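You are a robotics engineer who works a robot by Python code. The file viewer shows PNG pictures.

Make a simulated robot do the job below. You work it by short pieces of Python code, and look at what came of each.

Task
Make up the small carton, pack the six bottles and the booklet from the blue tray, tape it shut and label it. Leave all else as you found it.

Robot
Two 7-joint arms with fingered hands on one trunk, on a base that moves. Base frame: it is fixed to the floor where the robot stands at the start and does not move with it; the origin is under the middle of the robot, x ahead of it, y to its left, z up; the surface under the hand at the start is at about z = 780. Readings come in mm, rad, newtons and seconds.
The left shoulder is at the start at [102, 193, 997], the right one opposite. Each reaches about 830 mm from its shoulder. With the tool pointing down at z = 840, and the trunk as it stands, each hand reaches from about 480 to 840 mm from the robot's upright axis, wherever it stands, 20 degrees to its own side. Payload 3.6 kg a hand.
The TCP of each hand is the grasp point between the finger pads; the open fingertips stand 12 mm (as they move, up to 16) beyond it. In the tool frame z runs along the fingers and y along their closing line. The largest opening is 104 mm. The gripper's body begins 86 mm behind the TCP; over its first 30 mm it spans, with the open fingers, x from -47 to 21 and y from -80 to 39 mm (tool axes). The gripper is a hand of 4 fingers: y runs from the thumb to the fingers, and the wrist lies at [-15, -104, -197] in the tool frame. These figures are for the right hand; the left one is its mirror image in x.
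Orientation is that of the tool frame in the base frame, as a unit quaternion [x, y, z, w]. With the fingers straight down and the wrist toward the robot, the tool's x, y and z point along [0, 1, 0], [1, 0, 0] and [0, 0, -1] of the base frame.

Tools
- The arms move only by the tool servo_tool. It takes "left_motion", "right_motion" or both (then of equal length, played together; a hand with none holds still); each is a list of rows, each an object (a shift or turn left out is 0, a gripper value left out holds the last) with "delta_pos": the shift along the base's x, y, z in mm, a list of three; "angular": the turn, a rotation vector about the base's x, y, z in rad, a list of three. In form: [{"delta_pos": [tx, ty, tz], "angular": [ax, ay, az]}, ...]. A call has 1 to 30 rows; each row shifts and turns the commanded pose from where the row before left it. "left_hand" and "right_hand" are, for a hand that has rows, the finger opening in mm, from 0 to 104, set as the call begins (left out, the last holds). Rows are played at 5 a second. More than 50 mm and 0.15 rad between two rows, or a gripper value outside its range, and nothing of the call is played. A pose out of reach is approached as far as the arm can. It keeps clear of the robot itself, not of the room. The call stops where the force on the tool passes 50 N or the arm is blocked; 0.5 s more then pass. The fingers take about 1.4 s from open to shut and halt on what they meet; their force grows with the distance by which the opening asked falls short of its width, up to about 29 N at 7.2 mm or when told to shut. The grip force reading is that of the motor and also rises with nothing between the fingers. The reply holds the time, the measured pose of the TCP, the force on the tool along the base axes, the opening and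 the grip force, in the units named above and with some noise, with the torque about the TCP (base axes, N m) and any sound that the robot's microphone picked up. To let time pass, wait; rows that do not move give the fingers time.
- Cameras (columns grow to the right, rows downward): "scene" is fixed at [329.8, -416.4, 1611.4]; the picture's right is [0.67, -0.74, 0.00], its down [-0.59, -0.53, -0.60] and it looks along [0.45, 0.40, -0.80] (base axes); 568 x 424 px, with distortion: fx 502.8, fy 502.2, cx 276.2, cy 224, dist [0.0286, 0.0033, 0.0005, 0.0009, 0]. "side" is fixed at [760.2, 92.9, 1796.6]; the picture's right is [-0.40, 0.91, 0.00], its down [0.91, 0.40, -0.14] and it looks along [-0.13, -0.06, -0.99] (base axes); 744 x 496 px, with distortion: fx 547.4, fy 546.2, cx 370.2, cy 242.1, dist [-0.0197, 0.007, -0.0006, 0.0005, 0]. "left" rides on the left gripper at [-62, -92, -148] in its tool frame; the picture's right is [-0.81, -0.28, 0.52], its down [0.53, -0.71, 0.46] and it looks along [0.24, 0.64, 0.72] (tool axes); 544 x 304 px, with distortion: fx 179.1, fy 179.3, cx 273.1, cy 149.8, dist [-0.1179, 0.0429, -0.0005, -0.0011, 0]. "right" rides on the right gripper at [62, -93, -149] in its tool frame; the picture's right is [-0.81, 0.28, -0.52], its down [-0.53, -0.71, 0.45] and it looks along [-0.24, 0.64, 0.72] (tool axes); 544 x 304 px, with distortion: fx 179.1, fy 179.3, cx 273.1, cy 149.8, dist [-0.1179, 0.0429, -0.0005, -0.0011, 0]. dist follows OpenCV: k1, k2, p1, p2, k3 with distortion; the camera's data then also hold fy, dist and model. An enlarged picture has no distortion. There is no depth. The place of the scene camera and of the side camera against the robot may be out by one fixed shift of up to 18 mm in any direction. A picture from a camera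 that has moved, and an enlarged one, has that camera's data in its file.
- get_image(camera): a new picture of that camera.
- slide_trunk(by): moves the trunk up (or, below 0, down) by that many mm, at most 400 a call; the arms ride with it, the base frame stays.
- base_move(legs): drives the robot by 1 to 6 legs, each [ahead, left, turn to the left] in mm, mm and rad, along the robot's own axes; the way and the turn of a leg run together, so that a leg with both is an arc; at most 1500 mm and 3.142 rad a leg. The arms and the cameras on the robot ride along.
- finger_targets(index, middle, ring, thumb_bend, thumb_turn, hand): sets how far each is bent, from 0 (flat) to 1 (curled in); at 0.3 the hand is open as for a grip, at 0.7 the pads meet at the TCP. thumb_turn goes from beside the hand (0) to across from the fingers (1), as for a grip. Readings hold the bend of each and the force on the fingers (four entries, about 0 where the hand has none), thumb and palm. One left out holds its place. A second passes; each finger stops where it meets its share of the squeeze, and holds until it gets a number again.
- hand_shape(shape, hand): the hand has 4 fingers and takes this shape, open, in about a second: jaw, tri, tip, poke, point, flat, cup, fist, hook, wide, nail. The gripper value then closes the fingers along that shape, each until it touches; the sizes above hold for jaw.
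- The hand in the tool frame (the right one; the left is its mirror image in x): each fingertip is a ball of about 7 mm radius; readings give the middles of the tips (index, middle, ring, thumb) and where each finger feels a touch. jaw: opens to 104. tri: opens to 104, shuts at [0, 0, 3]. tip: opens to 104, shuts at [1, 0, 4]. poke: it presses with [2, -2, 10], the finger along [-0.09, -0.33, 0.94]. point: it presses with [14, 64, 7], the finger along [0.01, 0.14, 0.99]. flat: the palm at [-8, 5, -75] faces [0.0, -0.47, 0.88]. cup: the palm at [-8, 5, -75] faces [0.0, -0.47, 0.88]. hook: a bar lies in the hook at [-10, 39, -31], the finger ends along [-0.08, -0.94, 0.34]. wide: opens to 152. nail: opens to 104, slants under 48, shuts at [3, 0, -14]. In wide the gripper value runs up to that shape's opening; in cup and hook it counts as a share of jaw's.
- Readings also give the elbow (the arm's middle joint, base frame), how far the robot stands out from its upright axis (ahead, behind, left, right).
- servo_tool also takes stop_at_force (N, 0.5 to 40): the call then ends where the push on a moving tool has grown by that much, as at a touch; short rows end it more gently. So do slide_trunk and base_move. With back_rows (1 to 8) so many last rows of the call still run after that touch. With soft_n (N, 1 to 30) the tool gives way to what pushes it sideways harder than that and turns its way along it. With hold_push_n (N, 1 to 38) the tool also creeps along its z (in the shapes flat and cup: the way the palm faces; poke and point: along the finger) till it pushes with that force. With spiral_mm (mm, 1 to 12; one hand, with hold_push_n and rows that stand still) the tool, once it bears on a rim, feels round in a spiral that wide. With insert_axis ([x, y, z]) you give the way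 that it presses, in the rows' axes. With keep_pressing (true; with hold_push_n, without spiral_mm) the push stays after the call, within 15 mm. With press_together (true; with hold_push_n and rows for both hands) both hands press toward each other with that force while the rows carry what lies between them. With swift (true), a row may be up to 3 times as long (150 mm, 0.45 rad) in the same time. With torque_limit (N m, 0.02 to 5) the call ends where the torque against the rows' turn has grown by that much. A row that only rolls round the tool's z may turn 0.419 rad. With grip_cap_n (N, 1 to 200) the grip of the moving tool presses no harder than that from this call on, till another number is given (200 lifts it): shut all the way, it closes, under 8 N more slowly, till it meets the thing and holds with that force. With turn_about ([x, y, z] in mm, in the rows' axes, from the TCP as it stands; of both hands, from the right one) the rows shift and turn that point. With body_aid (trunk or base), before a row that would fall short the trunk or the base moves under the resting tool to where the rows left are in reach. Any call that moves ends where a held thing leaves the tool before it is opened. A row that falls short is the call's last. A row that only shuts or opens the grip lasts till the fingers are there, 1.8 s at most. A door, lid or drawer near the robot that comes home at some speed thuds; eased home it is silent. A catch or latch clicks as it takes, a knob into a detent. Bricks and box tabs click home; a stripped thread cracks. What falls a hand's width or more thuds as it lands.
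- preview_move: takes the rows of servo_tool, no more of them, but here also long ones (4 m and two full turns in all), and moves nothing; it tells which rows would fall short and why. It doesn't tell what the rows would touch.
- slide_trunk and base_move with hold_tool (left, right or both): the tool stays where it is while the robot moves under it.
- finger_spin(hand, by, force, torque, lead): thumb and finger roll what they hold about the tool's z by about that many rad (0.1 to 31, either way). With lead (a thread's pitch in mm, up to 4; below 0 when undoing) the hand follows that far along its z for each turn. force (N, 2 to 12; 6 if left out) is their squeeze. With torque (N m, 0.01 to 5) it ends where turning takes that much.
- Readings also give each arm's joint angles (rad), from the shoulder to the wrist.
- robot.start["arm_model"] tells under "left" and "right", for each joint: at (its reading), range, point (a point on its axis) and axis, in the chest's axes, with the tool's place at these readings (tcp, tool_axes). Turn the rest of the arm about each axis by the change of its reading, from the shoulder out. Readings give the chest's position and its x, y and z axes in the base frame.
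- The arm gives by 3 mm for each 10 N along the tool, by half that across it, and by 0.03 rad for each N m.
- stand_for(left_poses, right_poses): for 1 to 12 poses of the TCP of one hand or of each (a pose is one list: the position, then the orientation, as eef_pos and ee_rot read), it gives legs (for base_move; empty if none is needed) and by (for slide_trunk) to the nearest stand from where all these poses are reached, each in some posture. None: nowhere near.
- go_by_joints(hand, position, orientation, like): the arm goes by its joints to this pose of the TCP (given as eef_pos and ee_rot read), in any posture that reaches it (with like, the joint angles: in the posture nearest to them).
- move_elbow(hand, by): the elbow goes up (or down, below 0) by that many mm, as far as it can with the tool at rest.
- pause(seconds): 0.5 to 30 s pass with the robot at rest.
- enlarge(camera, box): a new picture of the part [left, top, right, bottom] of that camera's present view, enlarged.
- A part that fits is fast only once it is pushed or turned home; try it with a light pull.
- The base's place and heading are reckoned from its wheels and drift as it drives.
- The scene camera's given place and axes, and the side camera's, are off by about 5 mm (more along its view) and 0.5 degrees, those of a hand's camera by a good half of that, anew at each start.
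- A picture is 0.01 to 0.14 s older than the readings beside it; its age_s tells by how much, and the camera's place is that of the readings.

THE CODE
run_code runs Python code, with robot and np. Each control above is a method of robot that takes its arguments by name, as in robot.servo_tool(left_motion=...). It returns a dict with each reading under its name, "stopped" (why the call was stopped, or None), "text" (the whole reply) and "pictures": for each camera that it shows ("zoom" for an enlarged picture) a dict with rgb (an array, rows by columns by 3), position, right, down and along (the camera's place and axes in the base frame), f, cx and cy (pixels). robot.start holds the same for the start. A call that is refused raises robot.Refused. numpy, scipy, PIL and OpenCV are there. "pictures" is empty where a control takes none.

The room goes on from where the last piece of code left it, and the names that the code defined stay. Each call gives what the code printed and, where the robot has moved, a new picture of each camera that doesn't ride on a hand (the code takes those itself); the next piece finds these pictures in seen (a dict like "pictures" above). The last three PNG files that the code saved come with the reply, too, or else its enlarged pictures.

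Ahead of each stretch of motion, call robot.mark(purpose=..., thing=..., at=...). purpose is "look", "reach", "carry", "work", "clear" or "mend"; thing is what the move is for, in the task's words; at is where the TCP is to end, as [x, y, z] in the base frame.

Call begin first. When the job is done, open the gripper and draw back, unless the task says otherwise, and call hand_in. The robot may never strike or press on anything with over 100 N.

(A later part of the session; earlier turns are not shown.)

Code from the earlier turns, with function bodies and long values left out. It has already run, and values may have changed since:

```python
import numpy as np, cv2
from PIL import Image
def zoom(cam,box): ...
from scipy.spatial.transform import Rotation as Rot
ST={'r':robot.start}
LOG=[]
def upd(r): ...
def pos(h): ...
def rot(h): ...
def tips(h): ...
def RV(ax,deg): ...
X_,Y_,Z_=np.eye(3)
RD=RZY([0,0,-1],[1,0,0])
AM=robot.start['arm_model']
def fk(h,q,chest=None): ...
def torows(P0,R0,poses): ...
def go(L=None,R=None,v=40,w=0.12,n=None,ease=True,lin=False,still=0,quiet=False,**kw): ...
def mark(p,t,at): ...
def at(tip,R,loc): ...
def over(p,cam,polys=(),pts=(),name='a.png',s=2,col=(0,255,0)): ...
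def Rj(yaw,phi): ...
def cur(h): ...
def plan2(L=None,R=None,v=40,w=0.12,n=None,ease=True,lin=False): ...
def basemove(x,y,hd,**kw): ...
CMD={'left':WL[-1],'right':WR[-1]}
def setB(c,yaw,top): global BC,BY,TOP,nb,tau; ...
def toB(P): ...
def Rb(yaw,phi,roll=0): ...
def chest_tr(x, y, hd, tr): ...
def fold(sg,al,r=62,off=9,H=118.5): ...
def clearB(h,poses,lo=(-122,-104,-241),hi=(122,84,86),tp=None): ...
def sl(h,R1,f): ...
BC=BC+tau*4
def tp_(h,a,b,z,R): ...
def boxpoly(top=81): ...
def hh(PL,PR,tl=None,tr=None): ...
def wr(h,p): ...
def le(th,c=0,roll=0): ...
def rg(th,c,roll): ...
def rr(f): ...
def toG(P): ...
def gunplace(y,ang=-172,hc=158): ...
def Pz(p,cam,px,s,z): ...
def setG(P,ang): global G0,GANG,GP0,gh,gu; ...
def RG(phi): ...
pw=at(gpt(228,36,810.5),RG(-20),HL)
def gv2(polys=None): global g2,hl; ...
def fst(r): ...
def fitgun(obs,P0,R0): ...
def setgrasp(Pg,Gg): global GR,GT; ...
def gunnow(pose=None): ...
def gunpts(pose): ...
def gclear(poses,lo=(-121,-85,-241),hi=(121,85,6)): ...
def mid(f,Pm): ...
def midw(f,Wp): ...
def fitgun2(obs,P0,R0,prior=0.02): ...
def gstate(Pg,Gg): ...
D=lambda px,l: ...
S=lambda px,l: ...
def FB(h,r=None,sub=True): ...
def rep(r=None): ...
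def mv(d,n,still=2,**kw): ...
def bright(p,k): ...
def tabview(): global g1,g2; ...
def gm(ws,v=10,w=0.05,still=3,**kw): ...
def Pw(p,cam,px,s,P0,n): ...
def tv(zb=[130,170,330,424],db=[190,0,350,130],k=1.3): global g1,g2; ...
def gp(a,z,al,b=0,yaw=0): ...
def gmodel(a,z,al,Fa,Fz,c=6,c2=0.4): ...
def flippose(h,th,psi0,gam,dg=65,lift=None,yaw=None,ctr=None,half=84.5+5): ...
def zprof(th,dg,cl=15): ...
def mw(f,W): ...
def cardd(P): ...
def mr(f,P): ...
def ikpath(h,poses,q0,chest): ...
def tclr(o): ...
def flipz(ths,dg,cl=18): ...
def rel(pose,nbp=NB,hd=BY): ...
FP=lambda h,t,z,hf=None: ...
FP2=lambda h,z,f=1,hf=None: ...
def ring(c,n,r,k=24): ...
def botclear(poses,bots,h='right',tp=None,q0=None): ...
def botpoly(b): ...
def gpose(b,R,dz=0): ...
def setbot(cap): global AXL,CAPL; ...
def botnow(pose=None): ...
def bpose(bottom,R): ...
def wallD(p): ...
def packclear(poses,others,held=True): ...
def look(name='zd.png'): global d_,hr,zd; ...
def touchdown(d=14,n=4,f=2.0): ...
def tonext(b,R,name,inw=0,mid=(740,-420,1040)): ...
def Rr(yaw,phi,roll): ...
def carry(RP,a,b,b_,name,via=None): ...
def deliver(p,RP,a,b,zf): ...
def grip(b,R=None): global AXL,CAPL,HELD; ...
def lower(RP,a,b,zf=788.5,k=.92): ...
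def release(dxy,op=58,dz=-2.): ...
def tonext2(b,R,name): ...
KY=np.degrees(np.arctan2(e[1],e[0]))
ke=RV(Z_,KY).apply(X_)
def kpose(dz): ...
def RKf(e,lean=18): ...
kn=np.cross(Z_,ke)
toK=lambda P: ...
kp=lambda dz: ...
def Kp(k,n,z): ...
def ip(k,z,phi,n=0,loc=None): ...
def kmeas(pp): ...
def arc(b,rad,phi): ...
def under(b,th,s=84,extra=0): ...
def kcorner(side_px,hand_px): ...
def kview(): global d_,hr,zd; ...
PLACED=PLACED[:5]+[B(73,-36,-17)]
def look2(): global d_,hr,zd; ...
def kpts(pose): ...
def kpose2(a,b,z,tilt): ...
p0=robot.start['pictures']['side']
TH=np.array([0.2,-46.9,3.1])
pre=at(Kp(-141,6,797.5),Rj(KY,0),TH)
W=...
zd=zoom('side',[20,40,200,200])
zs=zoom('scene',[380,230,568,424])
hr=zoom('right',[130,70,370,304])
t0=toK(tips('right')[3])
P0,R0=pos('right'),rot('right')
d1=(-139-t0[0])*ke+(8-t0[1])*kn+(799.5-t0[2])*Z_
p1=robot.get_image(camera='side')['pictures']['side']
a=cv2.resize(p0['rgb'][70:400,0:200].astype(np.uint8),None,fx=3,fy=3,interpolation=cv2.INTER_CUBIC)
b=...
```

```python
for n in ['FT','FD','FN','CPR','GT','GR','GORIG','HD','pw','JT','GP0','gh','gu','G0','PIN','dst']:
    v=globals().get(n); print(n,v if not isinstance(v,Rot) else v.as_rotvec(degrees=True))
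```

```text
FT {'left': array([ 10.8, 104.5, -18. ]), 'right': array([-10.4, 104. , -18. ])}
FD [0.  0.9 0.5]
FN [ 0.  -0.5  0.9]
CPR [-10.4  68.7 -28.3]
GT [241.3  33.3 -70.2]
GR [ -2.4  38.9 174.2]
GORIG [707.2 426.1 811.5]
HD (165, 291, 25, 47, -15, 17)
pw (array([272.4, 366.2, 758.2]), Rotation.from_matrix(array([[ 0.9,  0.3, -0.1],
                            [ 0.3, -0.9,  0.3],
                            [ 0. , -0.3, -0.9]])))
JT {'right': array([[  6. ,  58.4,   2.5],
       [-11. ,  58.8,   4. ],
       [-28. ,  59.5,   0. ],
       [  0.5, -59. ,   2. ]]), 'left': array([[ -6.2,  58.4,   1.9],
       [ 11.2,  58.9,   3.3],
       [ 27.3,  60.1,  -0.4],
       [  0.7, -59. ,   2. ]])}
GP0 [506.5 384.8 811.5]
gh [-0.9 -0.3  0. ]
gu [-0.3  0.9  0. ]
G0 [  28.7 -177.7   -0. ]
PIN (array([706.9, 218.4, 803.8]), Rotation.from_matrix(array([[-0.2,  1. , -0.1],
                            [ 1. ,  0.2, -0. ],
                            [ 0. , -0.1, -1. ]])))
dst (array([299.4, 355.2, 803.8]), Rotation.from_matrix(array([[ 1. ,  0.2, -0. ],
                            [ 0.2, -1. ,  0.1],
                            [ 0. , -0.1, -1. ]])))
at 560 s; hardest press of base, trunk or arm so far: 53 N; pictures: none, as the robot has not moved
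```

```python
def ypr(R):
    M=(R*RD.inv()); e=M.as_euler('ZYX',degrees=True); return np.array([e[0],-e[1],e[2]]).round(0)
for i in list(range(45,70))+list(range(89,132)):
    L=LOG[i]; b=L['robot x, y, heading']
    s=f"{i} {L['t']}"
    for h in('left','right'):
        s+=f" | {L[h+'_shape'][:4]} {np.round(L[h+'_eef_pos']).astype(int)} {ypr(Rot.from_quat(L[h+'_ee_rot'])).astype(int)} el{np.round(L[h+'_elbow']).astype(int)} F{np.round(L[h+'_contact_force']).astype(int)}"
    print(s,round(b[0]),round(b[1]),round(L['chest position'][2]))
```

```text
l[ 367 -502 1108] F[-1 -1  5] 123 -45 1157
62 224.5 | flat [ 532 -103 1025] [-78  29   0] el[ 420  356 1106] F[0 1 5] | jaw [ 620 -213 1132] [45 19 11] el[ 356 -512 1118] F[1 0 1] 123 -45 1157
63 225.4 | flat [ 532 -104 1024] [-78  29   0] el[ 420  356 1106] F[-1  2  3] | flat [ 620 -213 1132] [45 18 11] el[ 356 -512 1118] F[0 0 0] 123 -45 1156
64 227.3 | flat [ 532 -104 1027] [-78  29   0] el[ 420  357 1109] F[-1 -1  5] | flat [ 679 -289 1051] [80 35  5] el[ 400 -462 1067] F[1 0 0] 123 -45 1158
65 230.1 | flat [ 531 -103 1026] [-78  29   0] el[ 420  359 1111] F[0 1 4] | flat [ 667 -257 1039] [80 35  4] el[ 387 -469 1055] F[ 1 -2 17] 123 -45 1158
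66 232.6 | flat [ 540 -124 1010] [-79  39   2] el[ 418  351 1074] F[ 1 -4 10] | flat [ 645 -198 1014] [79 35  5] el[ 372 -471 1030] F[1 2 7] 123 -45 1157
67 235.3 | flat [ 545 -134  968] [-78  29  -1] el[ 437  329 1070] F[ 4  2 16] | flat [ 641 -190  968] [82 28  0] el[ 371 -471 1025] F[-1 -2 15] 123 -45 1158
68 237.7 | flat [ 540 -122  994] [-78  29   0] el[ 432  339 1091] F[ 1 -2  1] | flat [ 642 -194  968] [82 25  0] el[ 372 -474 1028] F[ 0 -1 13] 123 -45 1157
69 241.2 | flat [701 182 884] [  9 -20   0] el[ 426  348 1106] F[0 0 0] | flat [ 642 -192  969] [82 26  0] el[ 370 -475 1026] F[ 1  0 14] 123 -45 1157
89 279.9 | fing [272 367 760] [-71 -20   0] el[ 102  436 1206] F[0 0 0] | flat [ 643 -192  969] [82 26  0] el[ 368 -473 1028] F[ 1  0 15] 123 -45 1155
90 280.7 | fing [272 367 760] [-71 -20   0] el[ 102  436 1206] F[0 1 0] | flat [ 643 -192  969] [82 26  0] el[ 370 -475 1027] F[ 1 -1 14] 123 -45 1155
91 283.0 | fing [274 365 809] [-71 -20   0] el[  72  418 1230] F[-1  1 -3] | flat [ 643 -192  969] [82 26  0] el[ 366 -472 1028] F[-1 -1 14] 123 -45 1156
92 288.4 | fing [ 478 -256 1273] [ -4 -14 -95] el[ 508  170 1136] F[ 0  0 -3] | flat [ 643 -193  969] [81 26  0] el[ 368 -475 1027] F[ 0  0 15] 123 -45 1155
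93 290.7 | fing [ 471 -272 1213] [ -2 -11 -94] el[ 498  148 1069] F[ 0  0 -5] | flat [ 643 -193  969] [82 26  0] el[ 368 -474 1027] F[ 1  0 15] 123 -45 1156
94 292.8 | fing [ 482 -266 1212] [ -2 -11 -94] el[ 499  157 1067] F[-2 -1 -4] | flat [ 643 -193  969] [82 26  0] el[ 368 -474 1027] F[ 0 -2 16] 123 -45 1156
95 293.4 | fing [ 482 -266 1212] [ -2 -11 -94] el[ 498  158 1067] F[-2 -1 -5] | flat [ 642 -192  970] [82 26  0] el[ 368 -474 1027] F[ 1 -1 16] 123 -45 1156
96 294.9 | fing [ 486 -265 1212] [ -2 -11 -94] el[ 494  160 1065] F[-3 -2 -3] | flat [ 643 -193  968] [81 26  0] el[ 368 -474 1027] F[ 0 -1 14] 123 -45 1156
97 296.8 | fing [ 487 -265 1230] [ -2 -11 -94] el[ 503  159 1076] F[-3 -2 -3] | flat [ 643 -193  969] [81 26  0] el[ 368 -474 1027] F[ 1 -1 13] 123 -45 1156
98 299.3 | fing [ 488 -267 1265] [ -2 -11 -94] el[ 503  148 1102] F[-3 -2 -4] | flat [ 642 -192  969] [81 26  0] el[ 366 -472 1029] F[ 0  0 15] 123 -45 1157
99 301.0 | fing [ 489 -267 1213] [ -2 -11 -94] el[ 498  159 1061] F[-4 -1 -2] | flat [ 642 -192  969] [81 26  0] el[ 369 -478 1028] F[ 1  0 14] 123 -45 1155
100 302.9 | fing [ 496 -266 1212] [ -2 -12 -95] el[ 499  165 1060] F[-6 -2 -2] | flat [ 642 -192  969] [81 26  0] el[ 371 -473 1026] F[ 2  0 14] 123 -45 1155
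101 305.3 | fing [ 438 -290 1198] [ -1   2 -88] el[ 499  126 1081] F[-3 -3 -4] | flat [ 643 -192  968] [81 26  0] el[ 370 -472 1027] F[ 2  1 15] 123 -45 1156
102 307.4 | fing [ 451 -284 1222] [ -1   0 -89] el[ 502  130 1090] F[-4 -2 -5] | flat [ 643 -192  968] [81 26  0] el[ 371 -474 1029] F[ 2  1 15] 123 -45 1157
103 309.7 | fing [ 467 -277 1257] [ -1  -4 -91] el[ 506  134 1108] F[-4 -1 -4] | flat [ 643 -192  968] [81 26  0] el[ 371 -474 1027] F[ 2  0 13] 123 -45 1156
104 313.0 | fing [ 508 -258 1276] [ -1 -11 -94] el[ 506  157 1107] F[-5 -1  1] | flat [ 642 -192  968] [81 26  0] el[ 369 -474 1029] F[ 2  0 15] 123 -45 1156
105 315.7 | fing [ 560 -234 1281] [ -2 -14 -95] el[ 502  188 1099] F[-1 -1  6] | flat [ 642 -192  968] [81 26  0] el[ 367 -471 1029] F[ 2 -1 14] 123 -45 1157
106 317.8 | fing [ 611 -216 1279] [ -5 -16 -96] el[ 497  210 1094] F[-2  0  3] | flat [ 642 -193  970] [81 26  0] el[ 371 -472 1031] F[ 1  0 15] 123 -45 1155
107 320.7 | fing [ 611 -216 1280] [ -5 -16 -96] el[ 499  212 1092] F[-1 -1  4] | flat [ 656 -260  966] [82 25  0] el[ 366 -479 1034] F[ 0  0 12] 123 -45 1155
108 324.2 | fing [ 753 -151 1276] [ -3 -23 -99] el[ 495  228 1107] F[0 0 3] | flat [ 657 -260  968] [82 25  0] el[ 367 -483 1038] F[ 1  0 13] 123 -45 1156
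109 328.7 | fing [ 758 -160 1275] [  -3  -23 -100] el[ 498  218 1110] F[-1  0  2] | flat [ 656 -260  970] [82 26  0] el[ 366 -483 1038] F[ 0  0 14] 123 -45 1154
110 331.8 | fing [ 855 -120 1232] [ -12  -43 -115] el[ 504  175 1116] F[1 0 3] | flat [ 655 -260  969] [82 25  0] el[ 366 -481 1038] F[ 1  0 13] 123 -45 1154
111 334.5 | fing [ 894 -101 1202] [ -19  -52 -125] el[ 509  132 1153] F[ 0  0 -4] | flat [ 656 -260  969] [82 26  0] el[ 363 -483 1038] F[ 1  0 13] 123 -45 1154
112 336.4 | fing [ 888 -103 1191] [ -19  -51 -124] el[ 508  147 1127] F[ 5  2 -2] | flat [ 656 -260  969] [82 26  0] el[ 363 -483 1038] F[-2 -1 13] 123 -45 1154
113 338.7 | fing [ 891 -106 1147] [ -19  -51 -125] el[ 506  141 1104] F[ 3  2 -2] | flat [ 656 -260  969] [82 26  0] el[ 367 -482 1034] F[ 0  0 14] 123 -45 1154
114 341.8 | fing [ 828 -132 1193] [  -8  -37 -109] el[ 498  196 1074] F[ 4  1 -5] | flat [ 656 -260  969] [82 26  0] el[ 366 -478 1035] F[ 0 -2 14] 123 -45 1154
115 348.3 | fing [278 368 802] [-73 -23   0] el[   1  355 1020] F[ 0  0 -5] | flat [ 656 -259  969] [82 25  0] el[ 367 -483 1040] F[ 1  1 13] 123 -45 1158
116 350.6 | fing [268 374 757] [-72 -22   0] el[  -8  339 1010] F[ 0  0 -3] | flat [ 655 -260  969] [82 25  0] el[ 367 -479 1041] F[ 0 -1 12] 123 -45 1158
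117 351.7 | fing [269 375 754] [-72 -22   1] el[  -6  337 1010] F[ 0 -2  0] | flat [ 655 -260  969] [82 25  0] el[ 365 -480 1039] F[ 0  0 13] 123 -45 1158
118 352.4 | jaw [269 376 753] [-72 -22   1] el[  -6  340 1012] F[-2 -1  4] | flat [ 655 -260  969] [82 26  0] el[ 365 -480 1039] F[ 0  0 14] 123 -45 1158
119 357.8 | jaw [ 575  105 1059] [  1  55 -76] el[213 342 904] F[0 0 0] | flat [ 574 -198 1130] [ 0 54 75] el[ 237 -475  943] F[ 0  0 -1] 123 -45 1155
120 358.7 | jaw [ 574  105 1059] [  1  55 -76] el[213 342 904] F[0 0 0] | jaw [ 574 -199 1129] [ 0 54 75] el[ 237 -475  943] F[0 1 0] 123 -45 1155
121 362.0 | jaw [ 520  -26 1059] [ 26  55 -76] el[ 94  36 905] F[-1  0  0] | jaw [ 650 -299 1130] [26 54 75] el[ 465 -695  940] F[ 0 -1  0] 175 -358 1154
122 367.1 | jaw [548 -75 947] [ 24  55 -75] el[111 -31 862] F[ 0 -1  0] | jaw [ 631 -266  947] [24 54 75] el[ 376 -616  862] F[1 0 0] 175 -358 1156
123 369.5 | jaw [551 -88 946] [ 25  55 -76] el[111 -39 857] F[-2  4  0] | jaw [ 630 -261  946] [24 55 75] el[ 379 -614  858] F[ 1 -5  0] 175 -358 1156
124 372.1 | jaw [551 -86 970] [ 26  50 -77] el[104 -19 866] F[-8 18 -1] | jaw [ 633 -260  972] [23 51 76] el[ 387 -637  870] F[  8 -18   0] 175 -358 1155
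125 380.9 | jaw [550 -88 866] [-157  -54  103] el[ 297  117 1069] F[-8 18 -1] | jaw [ 633 -259  866] [-153  -55 -103] el[ 613 -585 1061] F[  7 -18   0] 175 -358 1156
126 385.4 | jaw [539 -66 862] [-157  -54  103] el[ 278  120 1046] F[-8 16  0] | jaw [ 621 -239  862] [-154  -55 -103] el[ 609 -575 1039] F[  8 -17  -1] 175 -358 1156
127 388.9 | jaw [538 -66 856] [-158  -54  103] el[ 275  120 1046] F[-7 18  2] | jaw [ 619 -240  858] [-153  -55 -102] el[ 608 -578 1040] F[  8 -17   1] 175 -358 1156
128 393.2 | jaw [526 -48 901] [-156  -54  105] el[ 259  130 1062] F[0 0 0] | jaw [ 628 -262  903] [-155  -55 -105] el[ 603 -605 1058] F[0 0 0] 175 -358 1156
129 398.2 | jaw [ 491   29 1043] [-4 10  0] el[  90  154 1155] F[0 0 0] | jaw [ 839 -482  957] [ 8 -7  0] el[ 556 -711 1147] F[0 0 0] 175 -358 1155
130 399.3 | jaw [ 492   30 1043] [-4 10  0] el[  90  152 1155] F[-1 -1  1] | jaw [ 842 -482  916] [ 8 -7  0] el[ 558 -709 1133] F[0 1 1] 175 -358 1155
131 400.8 | jaw [ 491   30 1043] [-4 10  0] el[  90  152 1155] F[ 0 -1  1] | jaw [ 842 -482  917] [ 8 -7  0] el[ 559 -710 1137] F[-1  0  0] 175 -358 1155
at 560 s; hardest press of base, trunk or arm so far: 53 N; pictures: none, as the robot has not moved
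```

```python
for i in list(range(45,63)):
    L=LOG[i]; b=L['robot x, y, heading']
    s=f"{i} {L['t']}"
    for h in('left','right'):
        s+=f" | {L[h+'_shape'][:4]} {np.round(L[h+'_eef_pos']).astype(int)} {ypr(Rot.from_quat(L[h+'_ee_rot'])).astype(int)} el{np.round(L[h+'_elbow']).astype(int)} F{np.round(L[h+'_contact_force']).astype(int)}"
    print(s,round(b[0]),round(b[1]),round(b[2],2),round(L['chest position'][2]))
for n in ['MT','CPL','RL','WL_','JT']:
    v=globals().get(n); print(n,v if not isinstance(v,Rot) else ypr(v))
print(LOG[66]['right_fingertips'],LOG[66]['left_fingertips'],LOG[67].get('right_touch'),LOG[67].get('left_touch'),LOG[67]['right_finger forces'],LOG[67]['left_finger forces'])
for i in (65,66,68,69,91,104,106,107,110): print(i,LOG[i].get('right_touch'),LOG[i]['right_finger forces'])
for i in (49,50,51,52): print(i,LOG[i].get('right_touch'),LOG[i]['right_finger forces'],LOG[i].get('left_touch'),LOG[i]['left_finger forces'])
print(ST['r']['trunk travel left (down, up)'],ST['r']['stands out'],ST['r']['chest position'],ST['r']['chest axes'])
print(np.array(AM['left']['range']).round(2),np.array(AM['right']['range']).round(2))
```

```text
45 147.4 | jaw [591 -35 955] [ 10 -45 -53] el[489 364 956] F[0 0 0] | jaw [ 596 -293  953] [  4 -46  53] el[ 343 -375 1046] F[0 0 0] 109 38 -0.45 1084
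46 154.5 | jaw [ 767  -86 1129] [10  0  0] el[ 553  146 1204] F[1 0 0] | jaw [ 493 -200 1142] [10 12  0] el[ 248 -442 1135] F[-1  1  0] 109 38 -0.45 1084
47 156.4 | jaw [ 767  -86 1128] [10  0  0] el[ 555  167 1242] F[0 0 0] | jaw [ 492 -201 1142] [10 12  0] el[ 222 -453 1171] F[0 1 0] 109 38 -0.45 1156
48 158.7 | jaw [ 766  -87 1129] [10  0  0] el[ 528  155 1247] F[ 0  1 -1] | jaw [ 492 -201 1143] [10 12  0] el[ 203 -430 1157] F[0 0 0] 121 83 -0.28 1156
49 163.4 | jaw [ 700  -99 1064] [10  0 -8] el[ 549  207 1213] F[4 1 2] | jaw [ 571 -188 1081] [10 14  0] el[ 247 -419 1121] F[-6 -2  6] 121 83 -0.28 1158
50 170.7 | jaw [ 687  -92 1047] [10  0 -8] el[ 553  218 1202] F[2 2 5] | jaw [ 576 -195 1063] [10 14  0] el[ 240 -419 1111] F[ 0  0 12] 121 83 -0.28 1158
51 176.2 | jaw [ 685  -90 1029] [10  0 -8] el[ 554  222 1194] F[2 0 3] | jaw [ 582 -200 1039] [10 14  0] el[ 233 -418 1104] F[-1  1  4] 121 83 -0.28 1160
52 185.7 | jaw [ 694  -92 1048] [ 5  2 -8] el[ 553  228 1203] F[0 0 0] | jaw [ 599 -185 1027] [21  0  0] el[ 297 -396 1113] F[-2  0  5] 121 83 -0.28 1160
53 189.7 | jaw [ 514  -19 1078] [-75  12   0] el[ 518  401 1170] F[0 1 0] | jaw [ 599 -183 1026] [21  0  0] el[ 292 -398 1115] F[-1  0  6] 121 83 -0.28 1158
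54 192.1 | jaw [ 536  -70 1064] [-74  12   0] el[ 541  349 1162] F[-2  4  3] | jaw [ 600 -185 1027] [21  0  0] el[ 293 -398 1113] F[ 1 -3  5] 121 83 -0.28 1158
55 198.0 | jaw [ 541  -37 1089] [-77  28   0] el[ 502  426 1137] F[0 0 0] | jaw [ 601 -182 1027] [21  0  0] el[ 296 -397 1120] F[0 1 5] 121 83 -0.28 1158
56 199.0 | flat [ 541  -37 1089] [-77  28   0] el[ 502  426 1137] F[ 0 -1  0] | jaw [ 601 -182 1027] [21  0  0] el[ 296 -397 1120] F[-1  2  5] 121 83 -0.28 1158
57 203.1 | flat [ 548  -51 1044] [-77  28   0] el[ 505  416 1114] F[0 0 2] | jaw [ 601 -182 1027] [21  0  0] el[ 292 -397 1120] F[-1  1  5] 121 83 -0.28 1154
58 207.4 | flat [ 551  -57 1040] [-78  29   1] el[ 506  414 1110] F[ 0  0 10] | jaw [ 599 -183 1030] [20  0 16] el[ 285 -402 1100] F[0 0 4] 121 83 -0.28 1154
59 212.1 | flat [ 563  -94 1025] [-78  29   0] el[ 526  377 1100] F[0 0 8] | jaw [ 598 -183 1029] [20  0 16] el[ 285 -402 1100] F[-1  0  4] 121 83 -0.28 1154
60 217.2 | flat [ 533 -104 1023] [-77  29   0] el[ 531  366 1088] F[3 0 6] | jaw [ 600 -184 1028] [20  0 16] el[ 285 -402 1100] F[-1  0  5] 121 83 -0.28 1154
61 221.0 | flat [ 532 -102 1024] [-78  29   0] el[ 424  355 1108] F[0 0 5] | jaw [ 602 -184 1028] [21  0 16] el[ 367 -502 1108] F[-1 -1  5] 123 -45 0.0 1157
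62 224.5 | flat [ 532 -103 1025] [-78  29   0] el[ 420  356 1106] F[0 1 5] | jaw [ 620 -213 1132] [45 19 11] el[ 356 -512 1118] F[1 0 1] 123 -45 0.0 1157
MT {'left': array([11. , 59. ,  3.3]), 'right': array([-11. ,  58.8,   4. ])}
CPL [  4.1  67.2 -35.5]
RL [-78.  29.   0.]
WL_ [  15. -104. -197.]
JT {'right': array([[  6. ,  58.4,   2.5],
       [-11. ,  58.8,   4. ],
       [-28. ,  59.5,   0. ],
       [  0.5, -59. ,   2. ]]), 'left': array([[ -6.2,  58.4,   1.9],
       [ 11.2,  58.9,   3.3],
       [ 27.3,  60.1,  -0.4],
       [  0.7, -59. ,   2. ]])}
[[12.1, 96.4, -25.1], [-11.2, 106.1, -19.3], [-32.8, 97.4, -23.6], [43.9, 53.3, -43.5]] [[-11.2, 97.8, -26.7], [10.6, 107.6, -19.5], [31.6, 96.6, -23.2], [-41.5, 56.5, -47.3]] [[12.0, 93.4, -19.4], [-10.9, 104.4, -15.4], None, [22.0, -0.7, -69.0]] [[-12.3, 92.0, -18.1], None, None, [-22.0, 2.4, -68.1]] [0.7, 0.6, 0.2, 0.0, 13.2, 0.0] [1.8, 0.0, 0.0, 0.0, 14.5, 0.1]
65 [None, None, None, [38.3, 51.1, -49.0]] [0.1, 0.0, 0.0, 0.0, 17.4, 0.0]
66 [None, None, None, [42.8, 46.8, -41.5]] [0.0, 0.0, 0.1, 0.2, 8.1, 0.0]
68 [[12.1, 95.2, -21.3], [-11.2, 106.1, -16.8], [-33.6, 96.5, -21.1], [24.7, 4.1, -64.3]] [5.2, 2.4, 3.4, 0.0, 1.7, 0.0]
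69 [[11.7, 93.6, -20.0], [-11.1, 104.8, -15.0], [-31.8, 95.1, -19.8], None] [5.4, 4.7, 4.0, 0.1, 0.1, 0.0]
91 [[13.0, 93.1, -21.4], [-11.0, 103.8, -16.7], [-33.1, 94.2, -20.2], [25.4, 23.7, -63.4]] [4.1, 7.3, 1.4, 0.0, 1.6, 0.0]
104 [[11.7, 94.6, -20.9], [-10.6, 103.4, -15.2], [-32.8, 94.7, -20.3], None] [4.1, 7.5, 2.5, 0.1, 0.1, 0.0]
106 [[12.0, 93.4, -19.3], [-10.6, 102.2, -14.0], [-33.2, 95.2, -18.2], None] [8.1, 6.3, 1.3, 0.0, 0.1, 0.0]
107 [[11.3, 94.5, -22.5], [-11.0, 106.0, -17.1], [-32.8, 95.8, -21.8], [39.5, 52.9, -41.7]] [3.5, 3.4, 1.5, 0.1, 3.7, 0.1]
110 [[12.5, 94.6, -20.1], [-11.1, 104.3, -17.0], [-32.7, 95.5, -19.1], None] [4.8, 6.8, 1.2, 0.1, 0.0, 0.0]
49 [None, None, None, [-1.3, -56.8, 6.3]] [0.0, 0.1, 0.1, 0.0, 8.7, 0.0] [None, None, None, [-2.6, -72.5, 4.1]] [0.0, 0.0, 0.0, 0.1, 3.1, 0.1]
50 [None, None, None, [5.1, -61.4, 8.3]] [0.0, 0.1, 0.0, 0.0, 10.9, 0.0] [None, None, None, [6.2, -57.7, 9.4]] [0.0, 0.0, 0.0, 0.1, 4.2, 0.1]
51 [None, None, None, [5.0, -60.2, 9.4]] [0.0, 0.1, 0.1, 0.1, 4.3, 0.1] [None, None, None, [2.4, -57.8, 9.2]] [0.1, 0.0, 0.0, 0.0, 2.8, 0.1]
52 [None, [-8.9, 62.1, 11.6], None, [5.1, -62.4, 8.0]] [0.1, 2.4, 0.0, 0.0, 2.6, 0.0] None [0.0, 0.0, 0.1, 0.0, 0.1, 0.0]
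[-386.0, 150.0] [527.0, 262.0, 566.0, 570.0] [225.8, -334.4, 1163.4] [[0.7898, 0.3709, -0.4886], [-0.4251, 0.9052, 0.0], [0.4422, 0.2077, 0.8725]]
[[-1.1  3. ]
 [-0.4  2.6]
 [-2.6  2.6]
 [ 0.   2.5]
 [-2.9  2.9]
 [-2.   2. ]
 [-3.   3. ]] [[-1.1  3. ]
 [-0.4  2.6]
 [-2.6  2.6]
 [ 0.   2.5]
 [-2.9  2.9]
 [-2.   2. ]
 [-3.   3. ]]
at 560 s; hardest press of base, trunk or arm so far: 53 N; pictures: none, as the robot has not moved
```

```python
TH={'right':np.array([0.5,-59,2.]),'left':np.array([0.7,-59,2.])}
RL=Rb(-102,29)
def shortposes(al,alR=None,RRt=None,RLt=None,bR=-22,bL=42):
    alR=al if alR is None else alR
    aL,zL=fold(1,al,62,10); aR,zR=fold(-1,alR,62,9)
    return tp_('left',aL,bL,zL,RLt or Rr(BY-12,0,8)),tp_('right',aR,bR,zR,RRt or Rj(BY-4,12))
S=[shortposes(al) for al in (0,30,60,90)]+[shortposes(90,RRt=Rj(BY-4,0))]
print('hh',hh([s[0] for s in S],[s[1] for s in S]))
lp=lambda i,h:(np.array(LOG[i][h+'_eef_pos']),Rot.from_quat(LOG[i][h+'_ee_rot']))
print('hh logged',hh([lp(i,'left') for i in(49,50,51,52)],[lp(i,'right') for i in(49,50,51,52)]))
print('lean check',toB(BC+Rr(BY,0,8).apply([0,0,-100])))
GT=np.array([241.3,33.3,-70.2])
for st,tr in [((97,-60,1.9),85),((110,-60,1.9),160),((80,-40,0),85),((100,-20,-6),85)]:
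    ch=chest_tr(*st,tr); print('stance',st,tr,ch[0].round(0))
    for h,poses,q0 in [('left',[s[0] for s in S],LOG[49]['left_joint angles']),('right',[s[1] for s in S],LOG[49]['right_joint angles']),
        ('left',[le(0),le(45),le(88)],LOG[61]['left_joint angles']),('right',[rg(0,13,8),rg(45,13,8),rg(88,13,0)],LOG[65]['right_joint angles']),
        ('left',[gp(-104,-52,90),gp(-88,11,77),gp(114,9,64),gp(127,8,31),gp(121,-44,28),gp(116,-44,46)],LOG[94]['left_joint angles']),('left',[pw],LOG[81]['left_joint angles'])]:
        o=ikpath(h,poses,q0,ch)
        print('  ',h,'wrist dist',[round(np.linalg.norm(x[1][5]-x[1][1])) for x in o],'pitch',[round(x[0][5],2) for x in o],'err',round(max(x[2] for x in o),1))
print([round(LOG[i]['left_joint angles'][5],2) for i in range(92,116)])
```

```text
hh [105, 65, 28, 16, 21]
hh logged [27, 28, 34, 32]
lean check [ 0.  13.9 99. ]
stance (97, -60, 1.9) 85 [ 165.  -58. 1088.]
   left wrist dist [498, 476, 455, 441, 441] pitch [np.float64(-1.48), np.float64(-1.52), np.float64(-1.53), np.float64(-1.51), np.float64(-1.5)] err 0.0
   right wrist dist [248, 272, 287, 290, 331] pitch [np.float64(-1.44), np.float64(-1.44), np.float64(-1.4), np.float64(-1.34), np.float64(-1.46)] err 0.1
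   left wrist dist [302, 331, 352] pitch [np.float64(-0.6), np.float64(-0.58), np.float64(-0.51)] err 0.0
   right wrist dist [535, 498, 481] pitch [np.float64(-1.53), np.float64(-1.37), np.float64(-1.29)] err 0.0
   left wrist dist [279, 321, 486, 595, 595, 537] pitch [np.float64(-1.33), np.float64(-1.3), np.float64(-0.98), np.float64(-1.06), np.float64(-1.03), np.float64(-0.98)] err 0.1
   left wrist dist [300] pitch [np.float64(-0.79)] err 0.0
stance (110, -60, 1.9) 160 [ 162.  -58. 1158.]
   left wrist dist [488, 465, 447, 438, 438] pitch [np.float64(-1.38), np.float64(-1.43), np.float64(-1.45), np.float64(-1.43), np.float64(-1.43)] err 0.0
   right wrist dist [242, 254, 276, 287, 325] pitch [np.float64(-1.3), np.float64(-1.33), np.float64(-1.3), np.float64(-1.25), np.float64(-1.39)] err 12.7
   left wrist dist [311, 344, 375] pitch [np.float64(-0.46), np.float64(-0.46), np.float64(-0.39)] err 0.0
   right wrist dist [546, 512, 499] pitch [np.float64(-1.51), np.float64(-1.35), np.float64(-1.26)] err 0.0
   left wrist dist [279, 304, 477, 594, 602, 539] pitch [np.float64(-1.19), np.float64(-1.17), np.float64(-0.83), np.float64(-1.0), np.float64(-0.99), np.float64(-0.9)] err 0.2
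   left wrist dist [331] pitch [np.float64(-0.61)] err 0.0
stance (80, -40, 0) 85 [ 148.  -40. 1088.]
   left wrist dist [514, 492, 472, 459, 459] pitch [np.float64(-1.47), np.float64(-1.51), np.float64(-1.52), np.float64(-1.5), np.float64(-1.49)] err 0.0
   right wrist dist [271, 294, 309, 313, 353] pitch [np.float64(-1.39), np.float64(-1.39), np.float64(-1.35), np.float64(-1.29), np.float64(-1.44)] err 0.0
   left wrist dist [313, 345, 366] pitch [np.float64(-0.59), np.float64(-0.57), np.float64(-0.5)] err 0.0
   right wrist dist [563, 525, 508] pitch [np.float64(-1.63), np.float64(-1.45), np.float64(-1.36)] err 0.0
   left wrist dist [299, 339, 499, 603, 603, 549] pitch [np.float64(-1.29), np.float64(-1.26), np.float64(-0.94), np.float64(-1.01), np.float64(-0.99), np.float64(-0.96)] err 3.2
   left wrist dist [289] pitch [np.float64(-0.77)] err 0.0
stance (100, -20, -6) 85 [ 168.  -27. 1088.]
   left wrist dist [482, 462, 442, 429, 429] pitch [np.float64(-1.54), np.float64(-1.57), np.float64(-1.58), np.float64(-1.55), np.float64(-1.54)] err 0.0
   right wrist dist [274, 296, 311, 314, 353] pitch [np.float64(-1.37), np.float64(-1.38), np.float64(-1.34), np.float64(-1.28), np.float64(-1.42)] err 0.0
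   left wrist dist [274, 308, 332] pitch [np.float64(-0.55), np.float64(-0.58), np.float64(-0.52)] err 0.0
   right wrist dist [568, 529, 511] pitch [np.float64(-1.66), np.float64(-1.48), np.float64(-1.39)] err 0.1
   left wrist dist [284, 317, 463, 567, 567, 511] pitch [np.float64(-1.43), np.float64(-1.4), np.float64(-1.02), np.float64(-1.06), np.float64(-1.02), np.float64(-0.99)] err 0.1
   left wrist dist [267] pitch [np.float64(-0.6)] err 0.0
[-1.25, -1.32, -1.29, -1.29, -1.27, -1.3, -1.32, -1.27, -1.24, -1.4, -1.38, -1.36, -1.28, -1.13, -0.94, -0.94, -0.75, -0.74, -0.87, -0.97, -0.94, -0.92, -0.74, -1.56]
at 560 s; hardest press of base, trunk or arm so far: 53 N; pictures: none, as the robot has not moved
```

```python
def wdist(L,h):
    ch=(np.array(L['chest position']),np.array(L['chest axes']).T); p,r,pts=fk(h,np.array(L[h+'_joint angles']),ch); return round(np.linalg.norm(pts[5]-pts[1]))
print('left',[(i,wdist(LOG[i],'left')) for i in [57,61,66,67,81,91,92,93,101,104,106,108,110,111,112,113,114,115,117]])
print('right',[(i,wdist(LOG[i],'right')) for i in [46,48,49,51,52,61,64,65,66,67,107]])
for i in (47,49,61,100): print(LOG[i]['chest position'],LOG[i]['robot x, y, heading'],np.degrees(np.arcsin(LOG[i]['chest axes'][0][2])),LOG[i]['trunk travel left (down, up)'])
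for i in (33,39,40,45): print(LOG[i]['chest position'],LOG[i]['robot x, y, heading'],np.degrees(np.arcsin(LOG[i]['chest axes'][0][2])),LOG[i]['trunk travel left (down, up)'])
for st,tr in [((102,-35,-3),80),((105,-30,-5),80),((110,-30,-5),120),((118,-30,-5),160)]:
    ch=chest_tr(*st,tr); print('stance',st,tr,ch[0].round(0))
    for h,poses,q0 in [('left',[s[0] for s in S],LOG[49]['left_joint angles']),('right',[s[1] for s in S],LOG[49]['right_joint angles']),
        ('left',[le(0),le(45),le(88)],LOG[61]['left_joint angles']),('right',[rg(0,13,8),rg(45,13,8),rg(88,13,0)],LOG[65]['right_joint angles']),
        ('left',[gp(-104,-52,90),gp(-88,11,77),gp(114,9,64),gp(127,8,31),gp(121,-44,28),gp(116,-44,46)],LOG[94]['left_joint angles']),('left',[pw,(pw[0]+50*Z_,pw[1])],LOG[81]['left_joint angles'])]:
        o=ikpath(h,poses,q0,ch)
        print('  ',h,'wrist dist',[round(np.linalg.norm(x[1][5]-x[1][1])) for x in o],'err',round(max(x[2] for x in o),1))
```

```text
left [(57, 299), (61, 319), (66, 325), (67, 345), (81, 316), (91, 295), (92, 299), (93, 283), (101, 276), (104, 317), (106, 382), (108, 479), (110, 567), (111, 600), (112, 593), (113, 594), (114, 537), (115, 293), (117, 319)]
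right [(46, 355), (48, 294), (49, 320), (51, 326), (52, 390), (61, 342), (64, 542), (65, 515), (66, 474), (67, 463), (107, 495)]
[158.8, 11.8, 1156.5] [109.1, 38.2, -0.451] -29.755510395119572 [-382.0, 154.0]
[175.0, 65.2, 1158.3] [121.2, 83.3, -0.276] -29.617011258332305 [-380.0, 156.0]
[177.1, -49.2, 1156.6] [122.8, -45.3, 0.0] -29.65656297701832 [-381.0, 155.0]
[176.6, -50.0, 1155.2] [122.8, -45.3, 0.0] -29.70932280032232 [-379.0, 158.0]
[19.3, -34.4, 1008.6] [-57.1, 1.9, -0.455] -38.03189179677511 [-224.0, 312.0]
[21.0, -35.5, 1008.4] [-57.1, 2.0, -0.455] -38.119233140499034 [-224.0, 312.0]
[7.0, -27.9, 1083.7] [-57.1, 2.0, -0.455] -34.138826424022746 [-304.0, 232.0]
[170.9, 7.0, 1084.3] [109.1, 38.2, -0.451] -34.13190425395633 [-302.0, 234.0]
stance (102, -35, -3) 80 [ 171.  -39. 1083.]
   left wrist dist [485, 465, 444, 431, 431] err 0.0
   right wrist dist [262, 285, 299, 302, 341] err 0.0
   left wrist dist [280, 312, 334] err 0.0
   right wrist dist [551, 512, 495] err 0.0
   left wrist dist [280, 317, 469, 573, 573, 517] err 0.1
   left wrist dist [276, 263] err 0.1
stance (105, -30, -5) 80 [ 174.  -36. 1083.]
   left wrist dist [478, 457, 437, 424, 424] err 0.0
   right wrist dist [266, 288, 303, 306, 345] err 0.0
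   left wrist dist [271, 303, 326] err 0.0
   right wrist dist [556, 517, 499] err 0.0
   left wrist dist [277, 312, 460, 564, 564, 508] err 0.1
   left wrist dist [272, 259] err 0.1
stance (110, -30, -5) 120 [ 170.  -35. 1121.]
   left wrist dist [472, 451, 433, 422, 422] err 0.0
   right wrist dist [254, 279, 296, 303, 342] err 0.1
   left wrist dist [275, 310, 339] err 0.0
   right wrist dist [562, 525, 509] err 0.0
   left wrist dist [275, 302, 455, 564, 568, 509] err 0.1
   left wrist dist [287, 268] err 0.0
stance (118, -30, -5) 160 [ 170.  -35. 1158.]
   left wrist dist [467, 446, 429, 420, 420] err 0.0
   right wrist dist [246, 271, 292, 302, 339] err 0.1
   left wrist dist [281, 319, 352] err 0.0
   right wrist dist [567, 532, 519] err 0.0
   left wrist dist [278, 295, 450, 564, 572, 510] err 0.1
   left wrist dist [306, 281] err 0.0
at 560 s; hardest press of base, trunk or arm so far: 53 N; pictures: none, as the robot has not moved
```

```python
STN=(107,-38,-2.5)
def relp(pose,st):
    b=ST['r']['robot x, y, heading']; Rr_=RV(Z_,np.degrees(b[2])-st[2])
    return (Rr_.apply(pose[0]-[st[0],st[1],0])+[b[0],b[1],0],Rr_*pose[1])
RLs=Rr(BY-12,0,8)
preL=tp_('left',150,46,112,RLs); preR=tp_('right',-141,-22,124,Rj(BY-4,-5))
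qL,qR=relp(preL,STN),relp(preR,STN); print(qL[0],ypr(qL[1]),qR[0],ypr(qR[1]))
CMD.clear(); P0,R0=cur('right')
WR=[(P0+[-4,0,35],R0),(P0+[-15,25,150],Rj(KY+10,-8)),qR]
WL=[((pos('left')+qL[0])/2+[-15,35,15],sl('left',qL[1],0.5)),qL]
PP,n=plan2(WL,WR,v=40); print(n)
print('L',clearB('left',PP['left'],(-122,-86,-161),(122,86,86))); print('R',clearB('right',PP['right'],(-122,-86,-161),(122,86,86))); print('hh',hh(PP['left'],PP['right']))
sh=np.array([324,-502,1146.]); print([round(np.linalg.norm(wr('right',p)-sh)) for p in PP['right']])
print(robot.preview_move(**{h+'_motion':torows(*cur(h),p) for h,p in PP.items()})['text'])
# sweep of the hands during the drive
b=ST['r']['robot x, y, heading']
for f in np.linspace(0,1,6):
    hd=np.degrees(b[2])*(1-f)+STN[2]*f; xy=np.array(b[:2])*(1-f)+np.array(STN[:2])*f; Rr_=RV(Z_,hd-STN[2])
    mv=lambda p:(Rr_.apply(p[0]-[STN[0],STN[1],0])+[xy[0],xy[1],0],Rr_*p[1])
    print(round(f,1),clearB('left',[mv(preL)],(-122,-86,-161),(122,86,86)),clearB('right',[mv(preR)],(-122,-86,-161),(122,86,86)),mv(preL)[0].round(0))
```

```text
[ 747.   -43.9 1055.1] [42. -0. -8.] [ 624.9 -313.5 1061.9] [50. -5.  0.]
12
L [79, 76, 72, 68, 66, 64, 44, 27, 22, 21, 20, 20]
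R [190, 191, 190, 192, 196, 197, 194, 175, 137, 99, 62, 47]
hh [474, 467, 439, 410, 381, 354, 322, 290, 251, 196, 149, 131]
[314, 302, 298, 300, 304, 301, 299, 297, 297, 299, 303, 305]
every row is in reach
left fingertips at the last pose, as now bent (base frame): [[791.0, -12.0, 1052.0], [784.0, 3.0, 1050.0], [773.0, 16.0, 1051.0], [702.0, -84.0, 1054.0]]
right fingertips at the last pose, as now bent (base frame): [[654.0, -279.0, 1053.0], [632.0, -318.0, 1108.0], [642.0, -331.0, 1117.0], [594.0, -350.0, 1063.0]]
0.0 [20] [47] [ 747.  -44. 1055.]
0.2 [29] [33] [ 761.  -37. 1055.]
0.4 [35] [21] [ 770.  -33. 1055.]
0.6 [38] [18] [ 773.  -31. 1055.]
0.8 [36] [18] [ 769.  -30. 1055.]
1.0 [30] [18] [ 759.  -30. 1055.]
at 560 s; hardest press of base, trunk or arm so far: 53 N; pictures: scene, side
```

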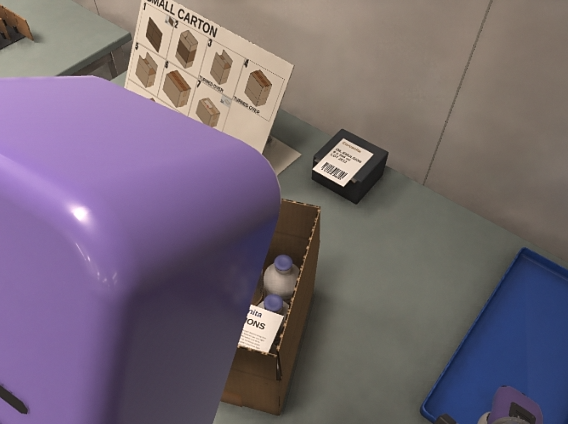

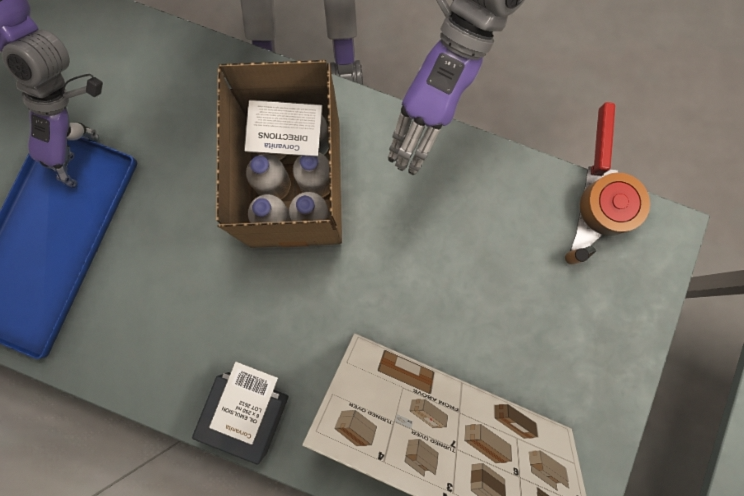

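```python
qL=(qL[0]+6*Z_,qL[1]); qR=(qR[0]+6*Z_,qR[1]); WR[-1]=qR; WL[-1]=qL
mark('reach','short top flaps',preR[0]+6*Z_)
r=go(WL,WR,v=40,right_hand=104,grip_cap_n=200)
r=upd(robot.hand_shape(shape='jaw',hand='right'))
r=basemove(*STN)
print([toB(t).round(0) for t in tips('left')]); print([toB(t).round(0) for t in tips('right')])
zd=zoom('side',[170,0,400,330]); over(zd,'side',boxpoly(84),pts=list(tips('left'))+list(tips('right')),name='zd.png',s=1.8)
zs=zoom('scene',[120,100,420,424]); over(zs,'scene',boxpoly(84),pts=list(tips('left'))+list(tips('right')),name='zs.png',s=2)
```

```text
t 562.6 stopped: None
l pos [ 747.7  -42.7 1058.7] F [0.3 0.6 0.4] T [-0.01, 0.0, -0.01] gap 100.9 grip 0.0 ff [0.0, 0.0, 0.0, 0.0, 0.1, 0.0]
r pos [ 623.1 -312.  1066.2] F [-0.1 -0.4  0.3] T [0.0, -0.01, 0.01] gap 98.5 grip 0.0 ff [0.0, 0.0, 0.0, 0.0, 0.1, 0.1]
t 566.9 stopped: None
l pos [ 765.6  -40.8 1059.3] F [-1.   0.4  1. ] T [-0.01, -0.02, -0.02] gap 100.9 grip 0.0 ff [0.0, 0.0, 0.1, 0.0, 0.0, 0.0]
r pos [ 524.3 -211.6 1066.7] F [-0.4 -0.2  0.9] T [-0.03, -0.02, -0.02] gap 96.2 grip 0.0 ff [0.0, 0.0, 0.0, 0.1, 0.0, 0.1]
base [111.5, -30.5, -0.079] [507.6, 216.7, 1184.5] [309.0, -503.0, 1215.3]
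[array([259.,   1., 116.]), array([269.,  17., 113.]), array([272.,  33., 115.]), array([150.,  34., 116.])]
[array([-24., -28., 118.]), array([-26., -45., 117.]), array([-28., -60., 119.]), array([-142.,  -21.,  130.])]
at 568 s; hardest press of base, trunk or arm so far: 53 N; pictures: scene, side, zd.png, zs.png
```

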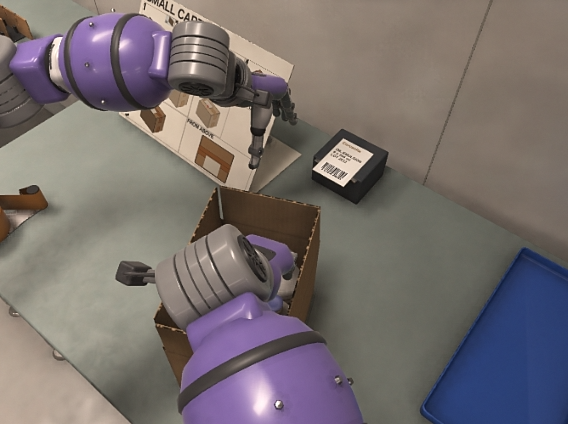

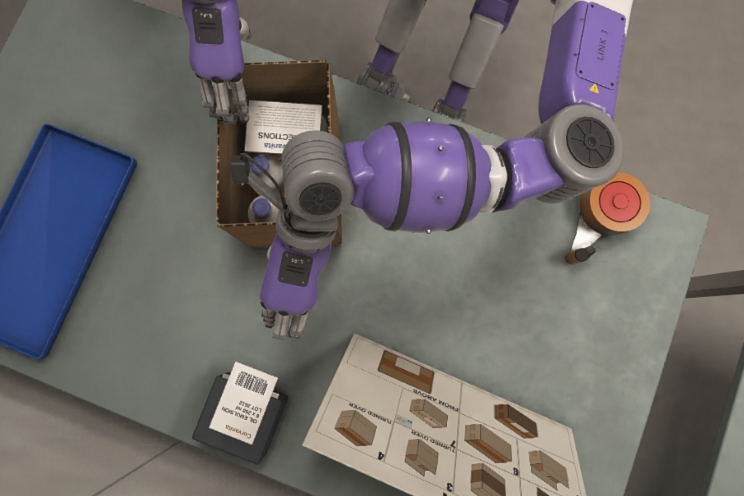

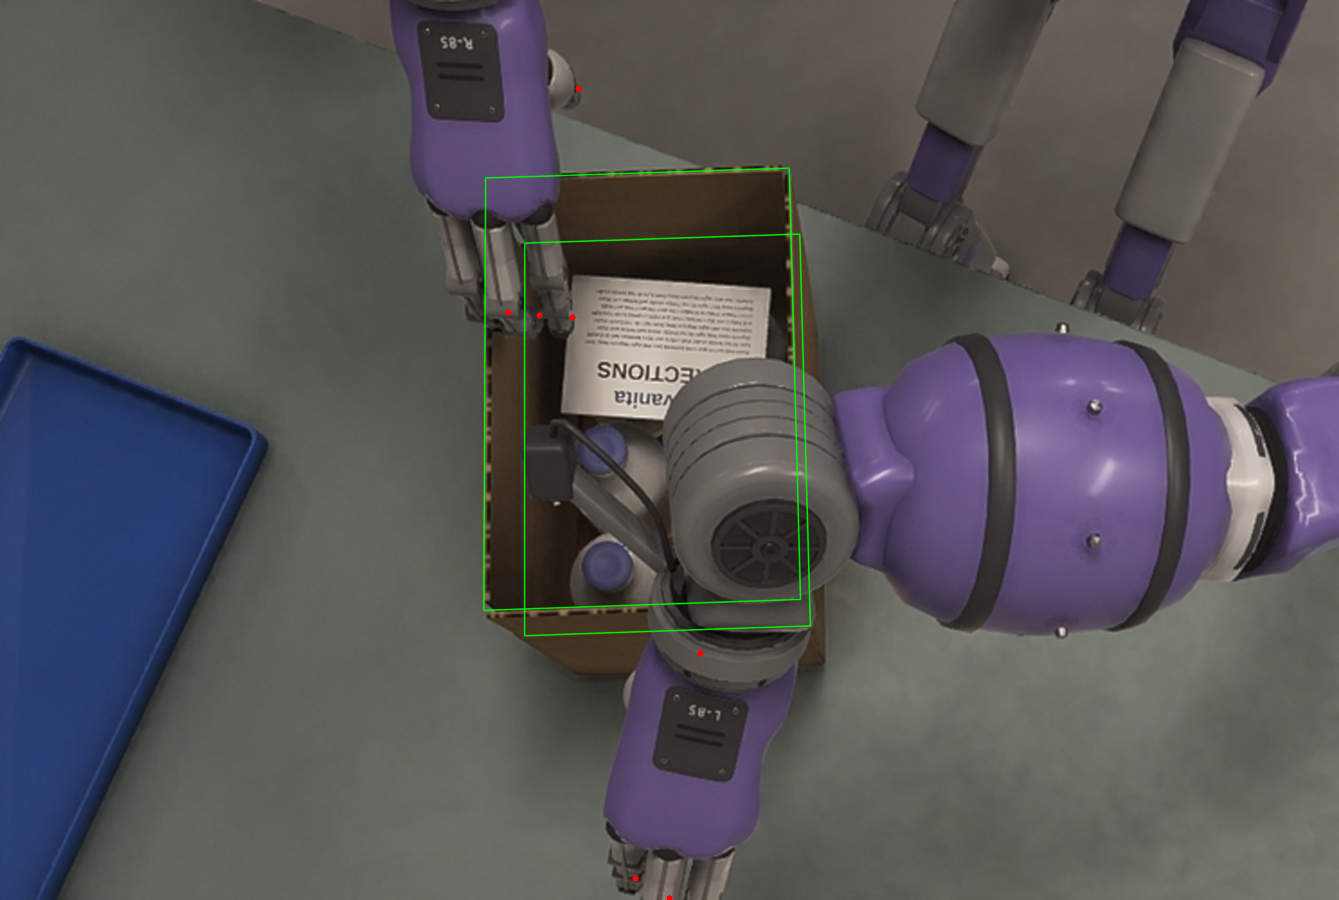

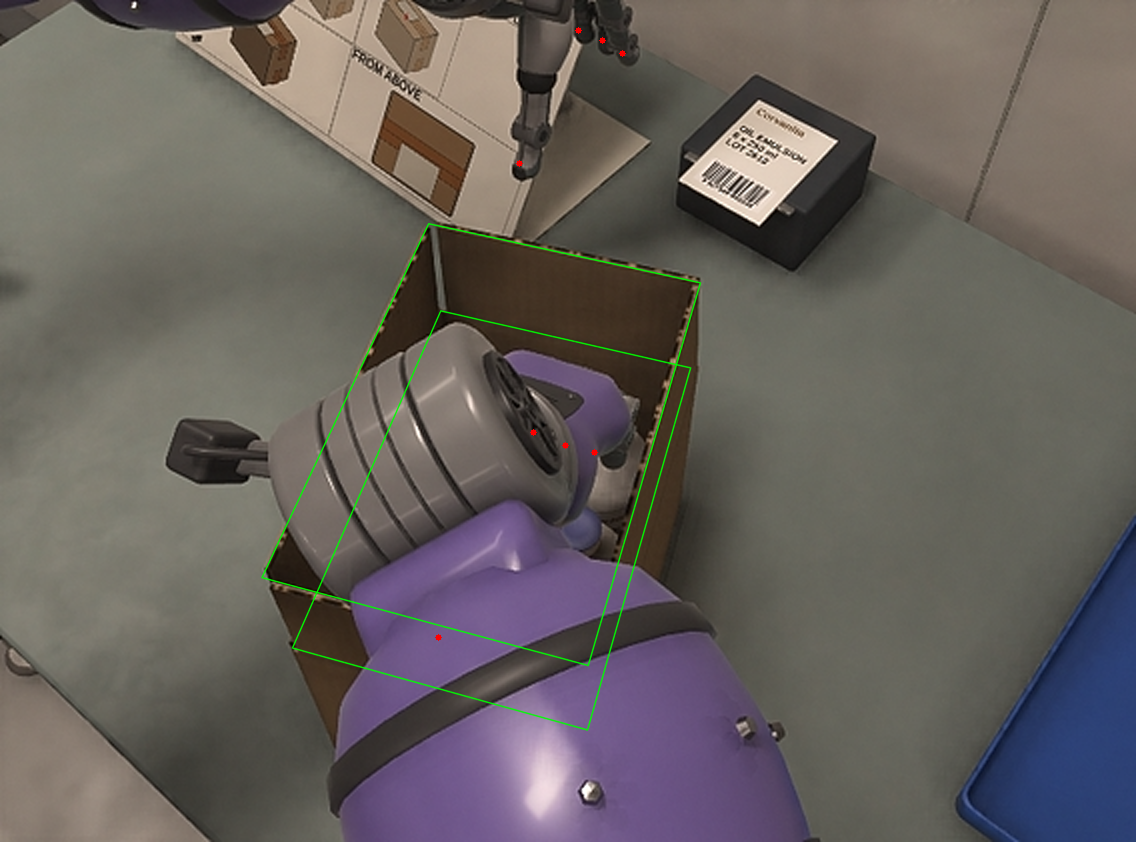

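```python
za=zoom('side',[190,10,270,130]); over(za,'side',[],pts=list(tips('right')),name='a.png',s=1.2)
zb=zoom('scene',[235,70,315,180]); over(zb,'scene',[],pts=list(tips('left')),name='b.png',s=1.4)
A=Image.open('a.png'); Bm=Image.open('b.png'); im=Image.new('RGB',(A.width+Bm.width,max(A.height,Bm.height))); im.paste(A,(0,0)); im.paste(Bm,(A.width,0)); im.save('a.png'); print(A.size,Bm.size)
hr=robot.get_image(camera='right')['pictures']['right']; over(hr,'right',boxpoly(84)+[ring(q,Z_,15) for q in PLACED],name='hr.png',s=2.5)
hl=robot.get_image(camera='left')['pictures']['left']; over(hl,'left',boxpoly(84)+[ring(q,Z_,15) for q in PLACED],name='hl.png',s=2.5)
import os; os.utime('a.png')
```

```text
(893, 600) (795, 589)
at 572 s; hardest press of base, trunk or arm so far: 53 N; pictures: hr.png, a.png, hl.png
```

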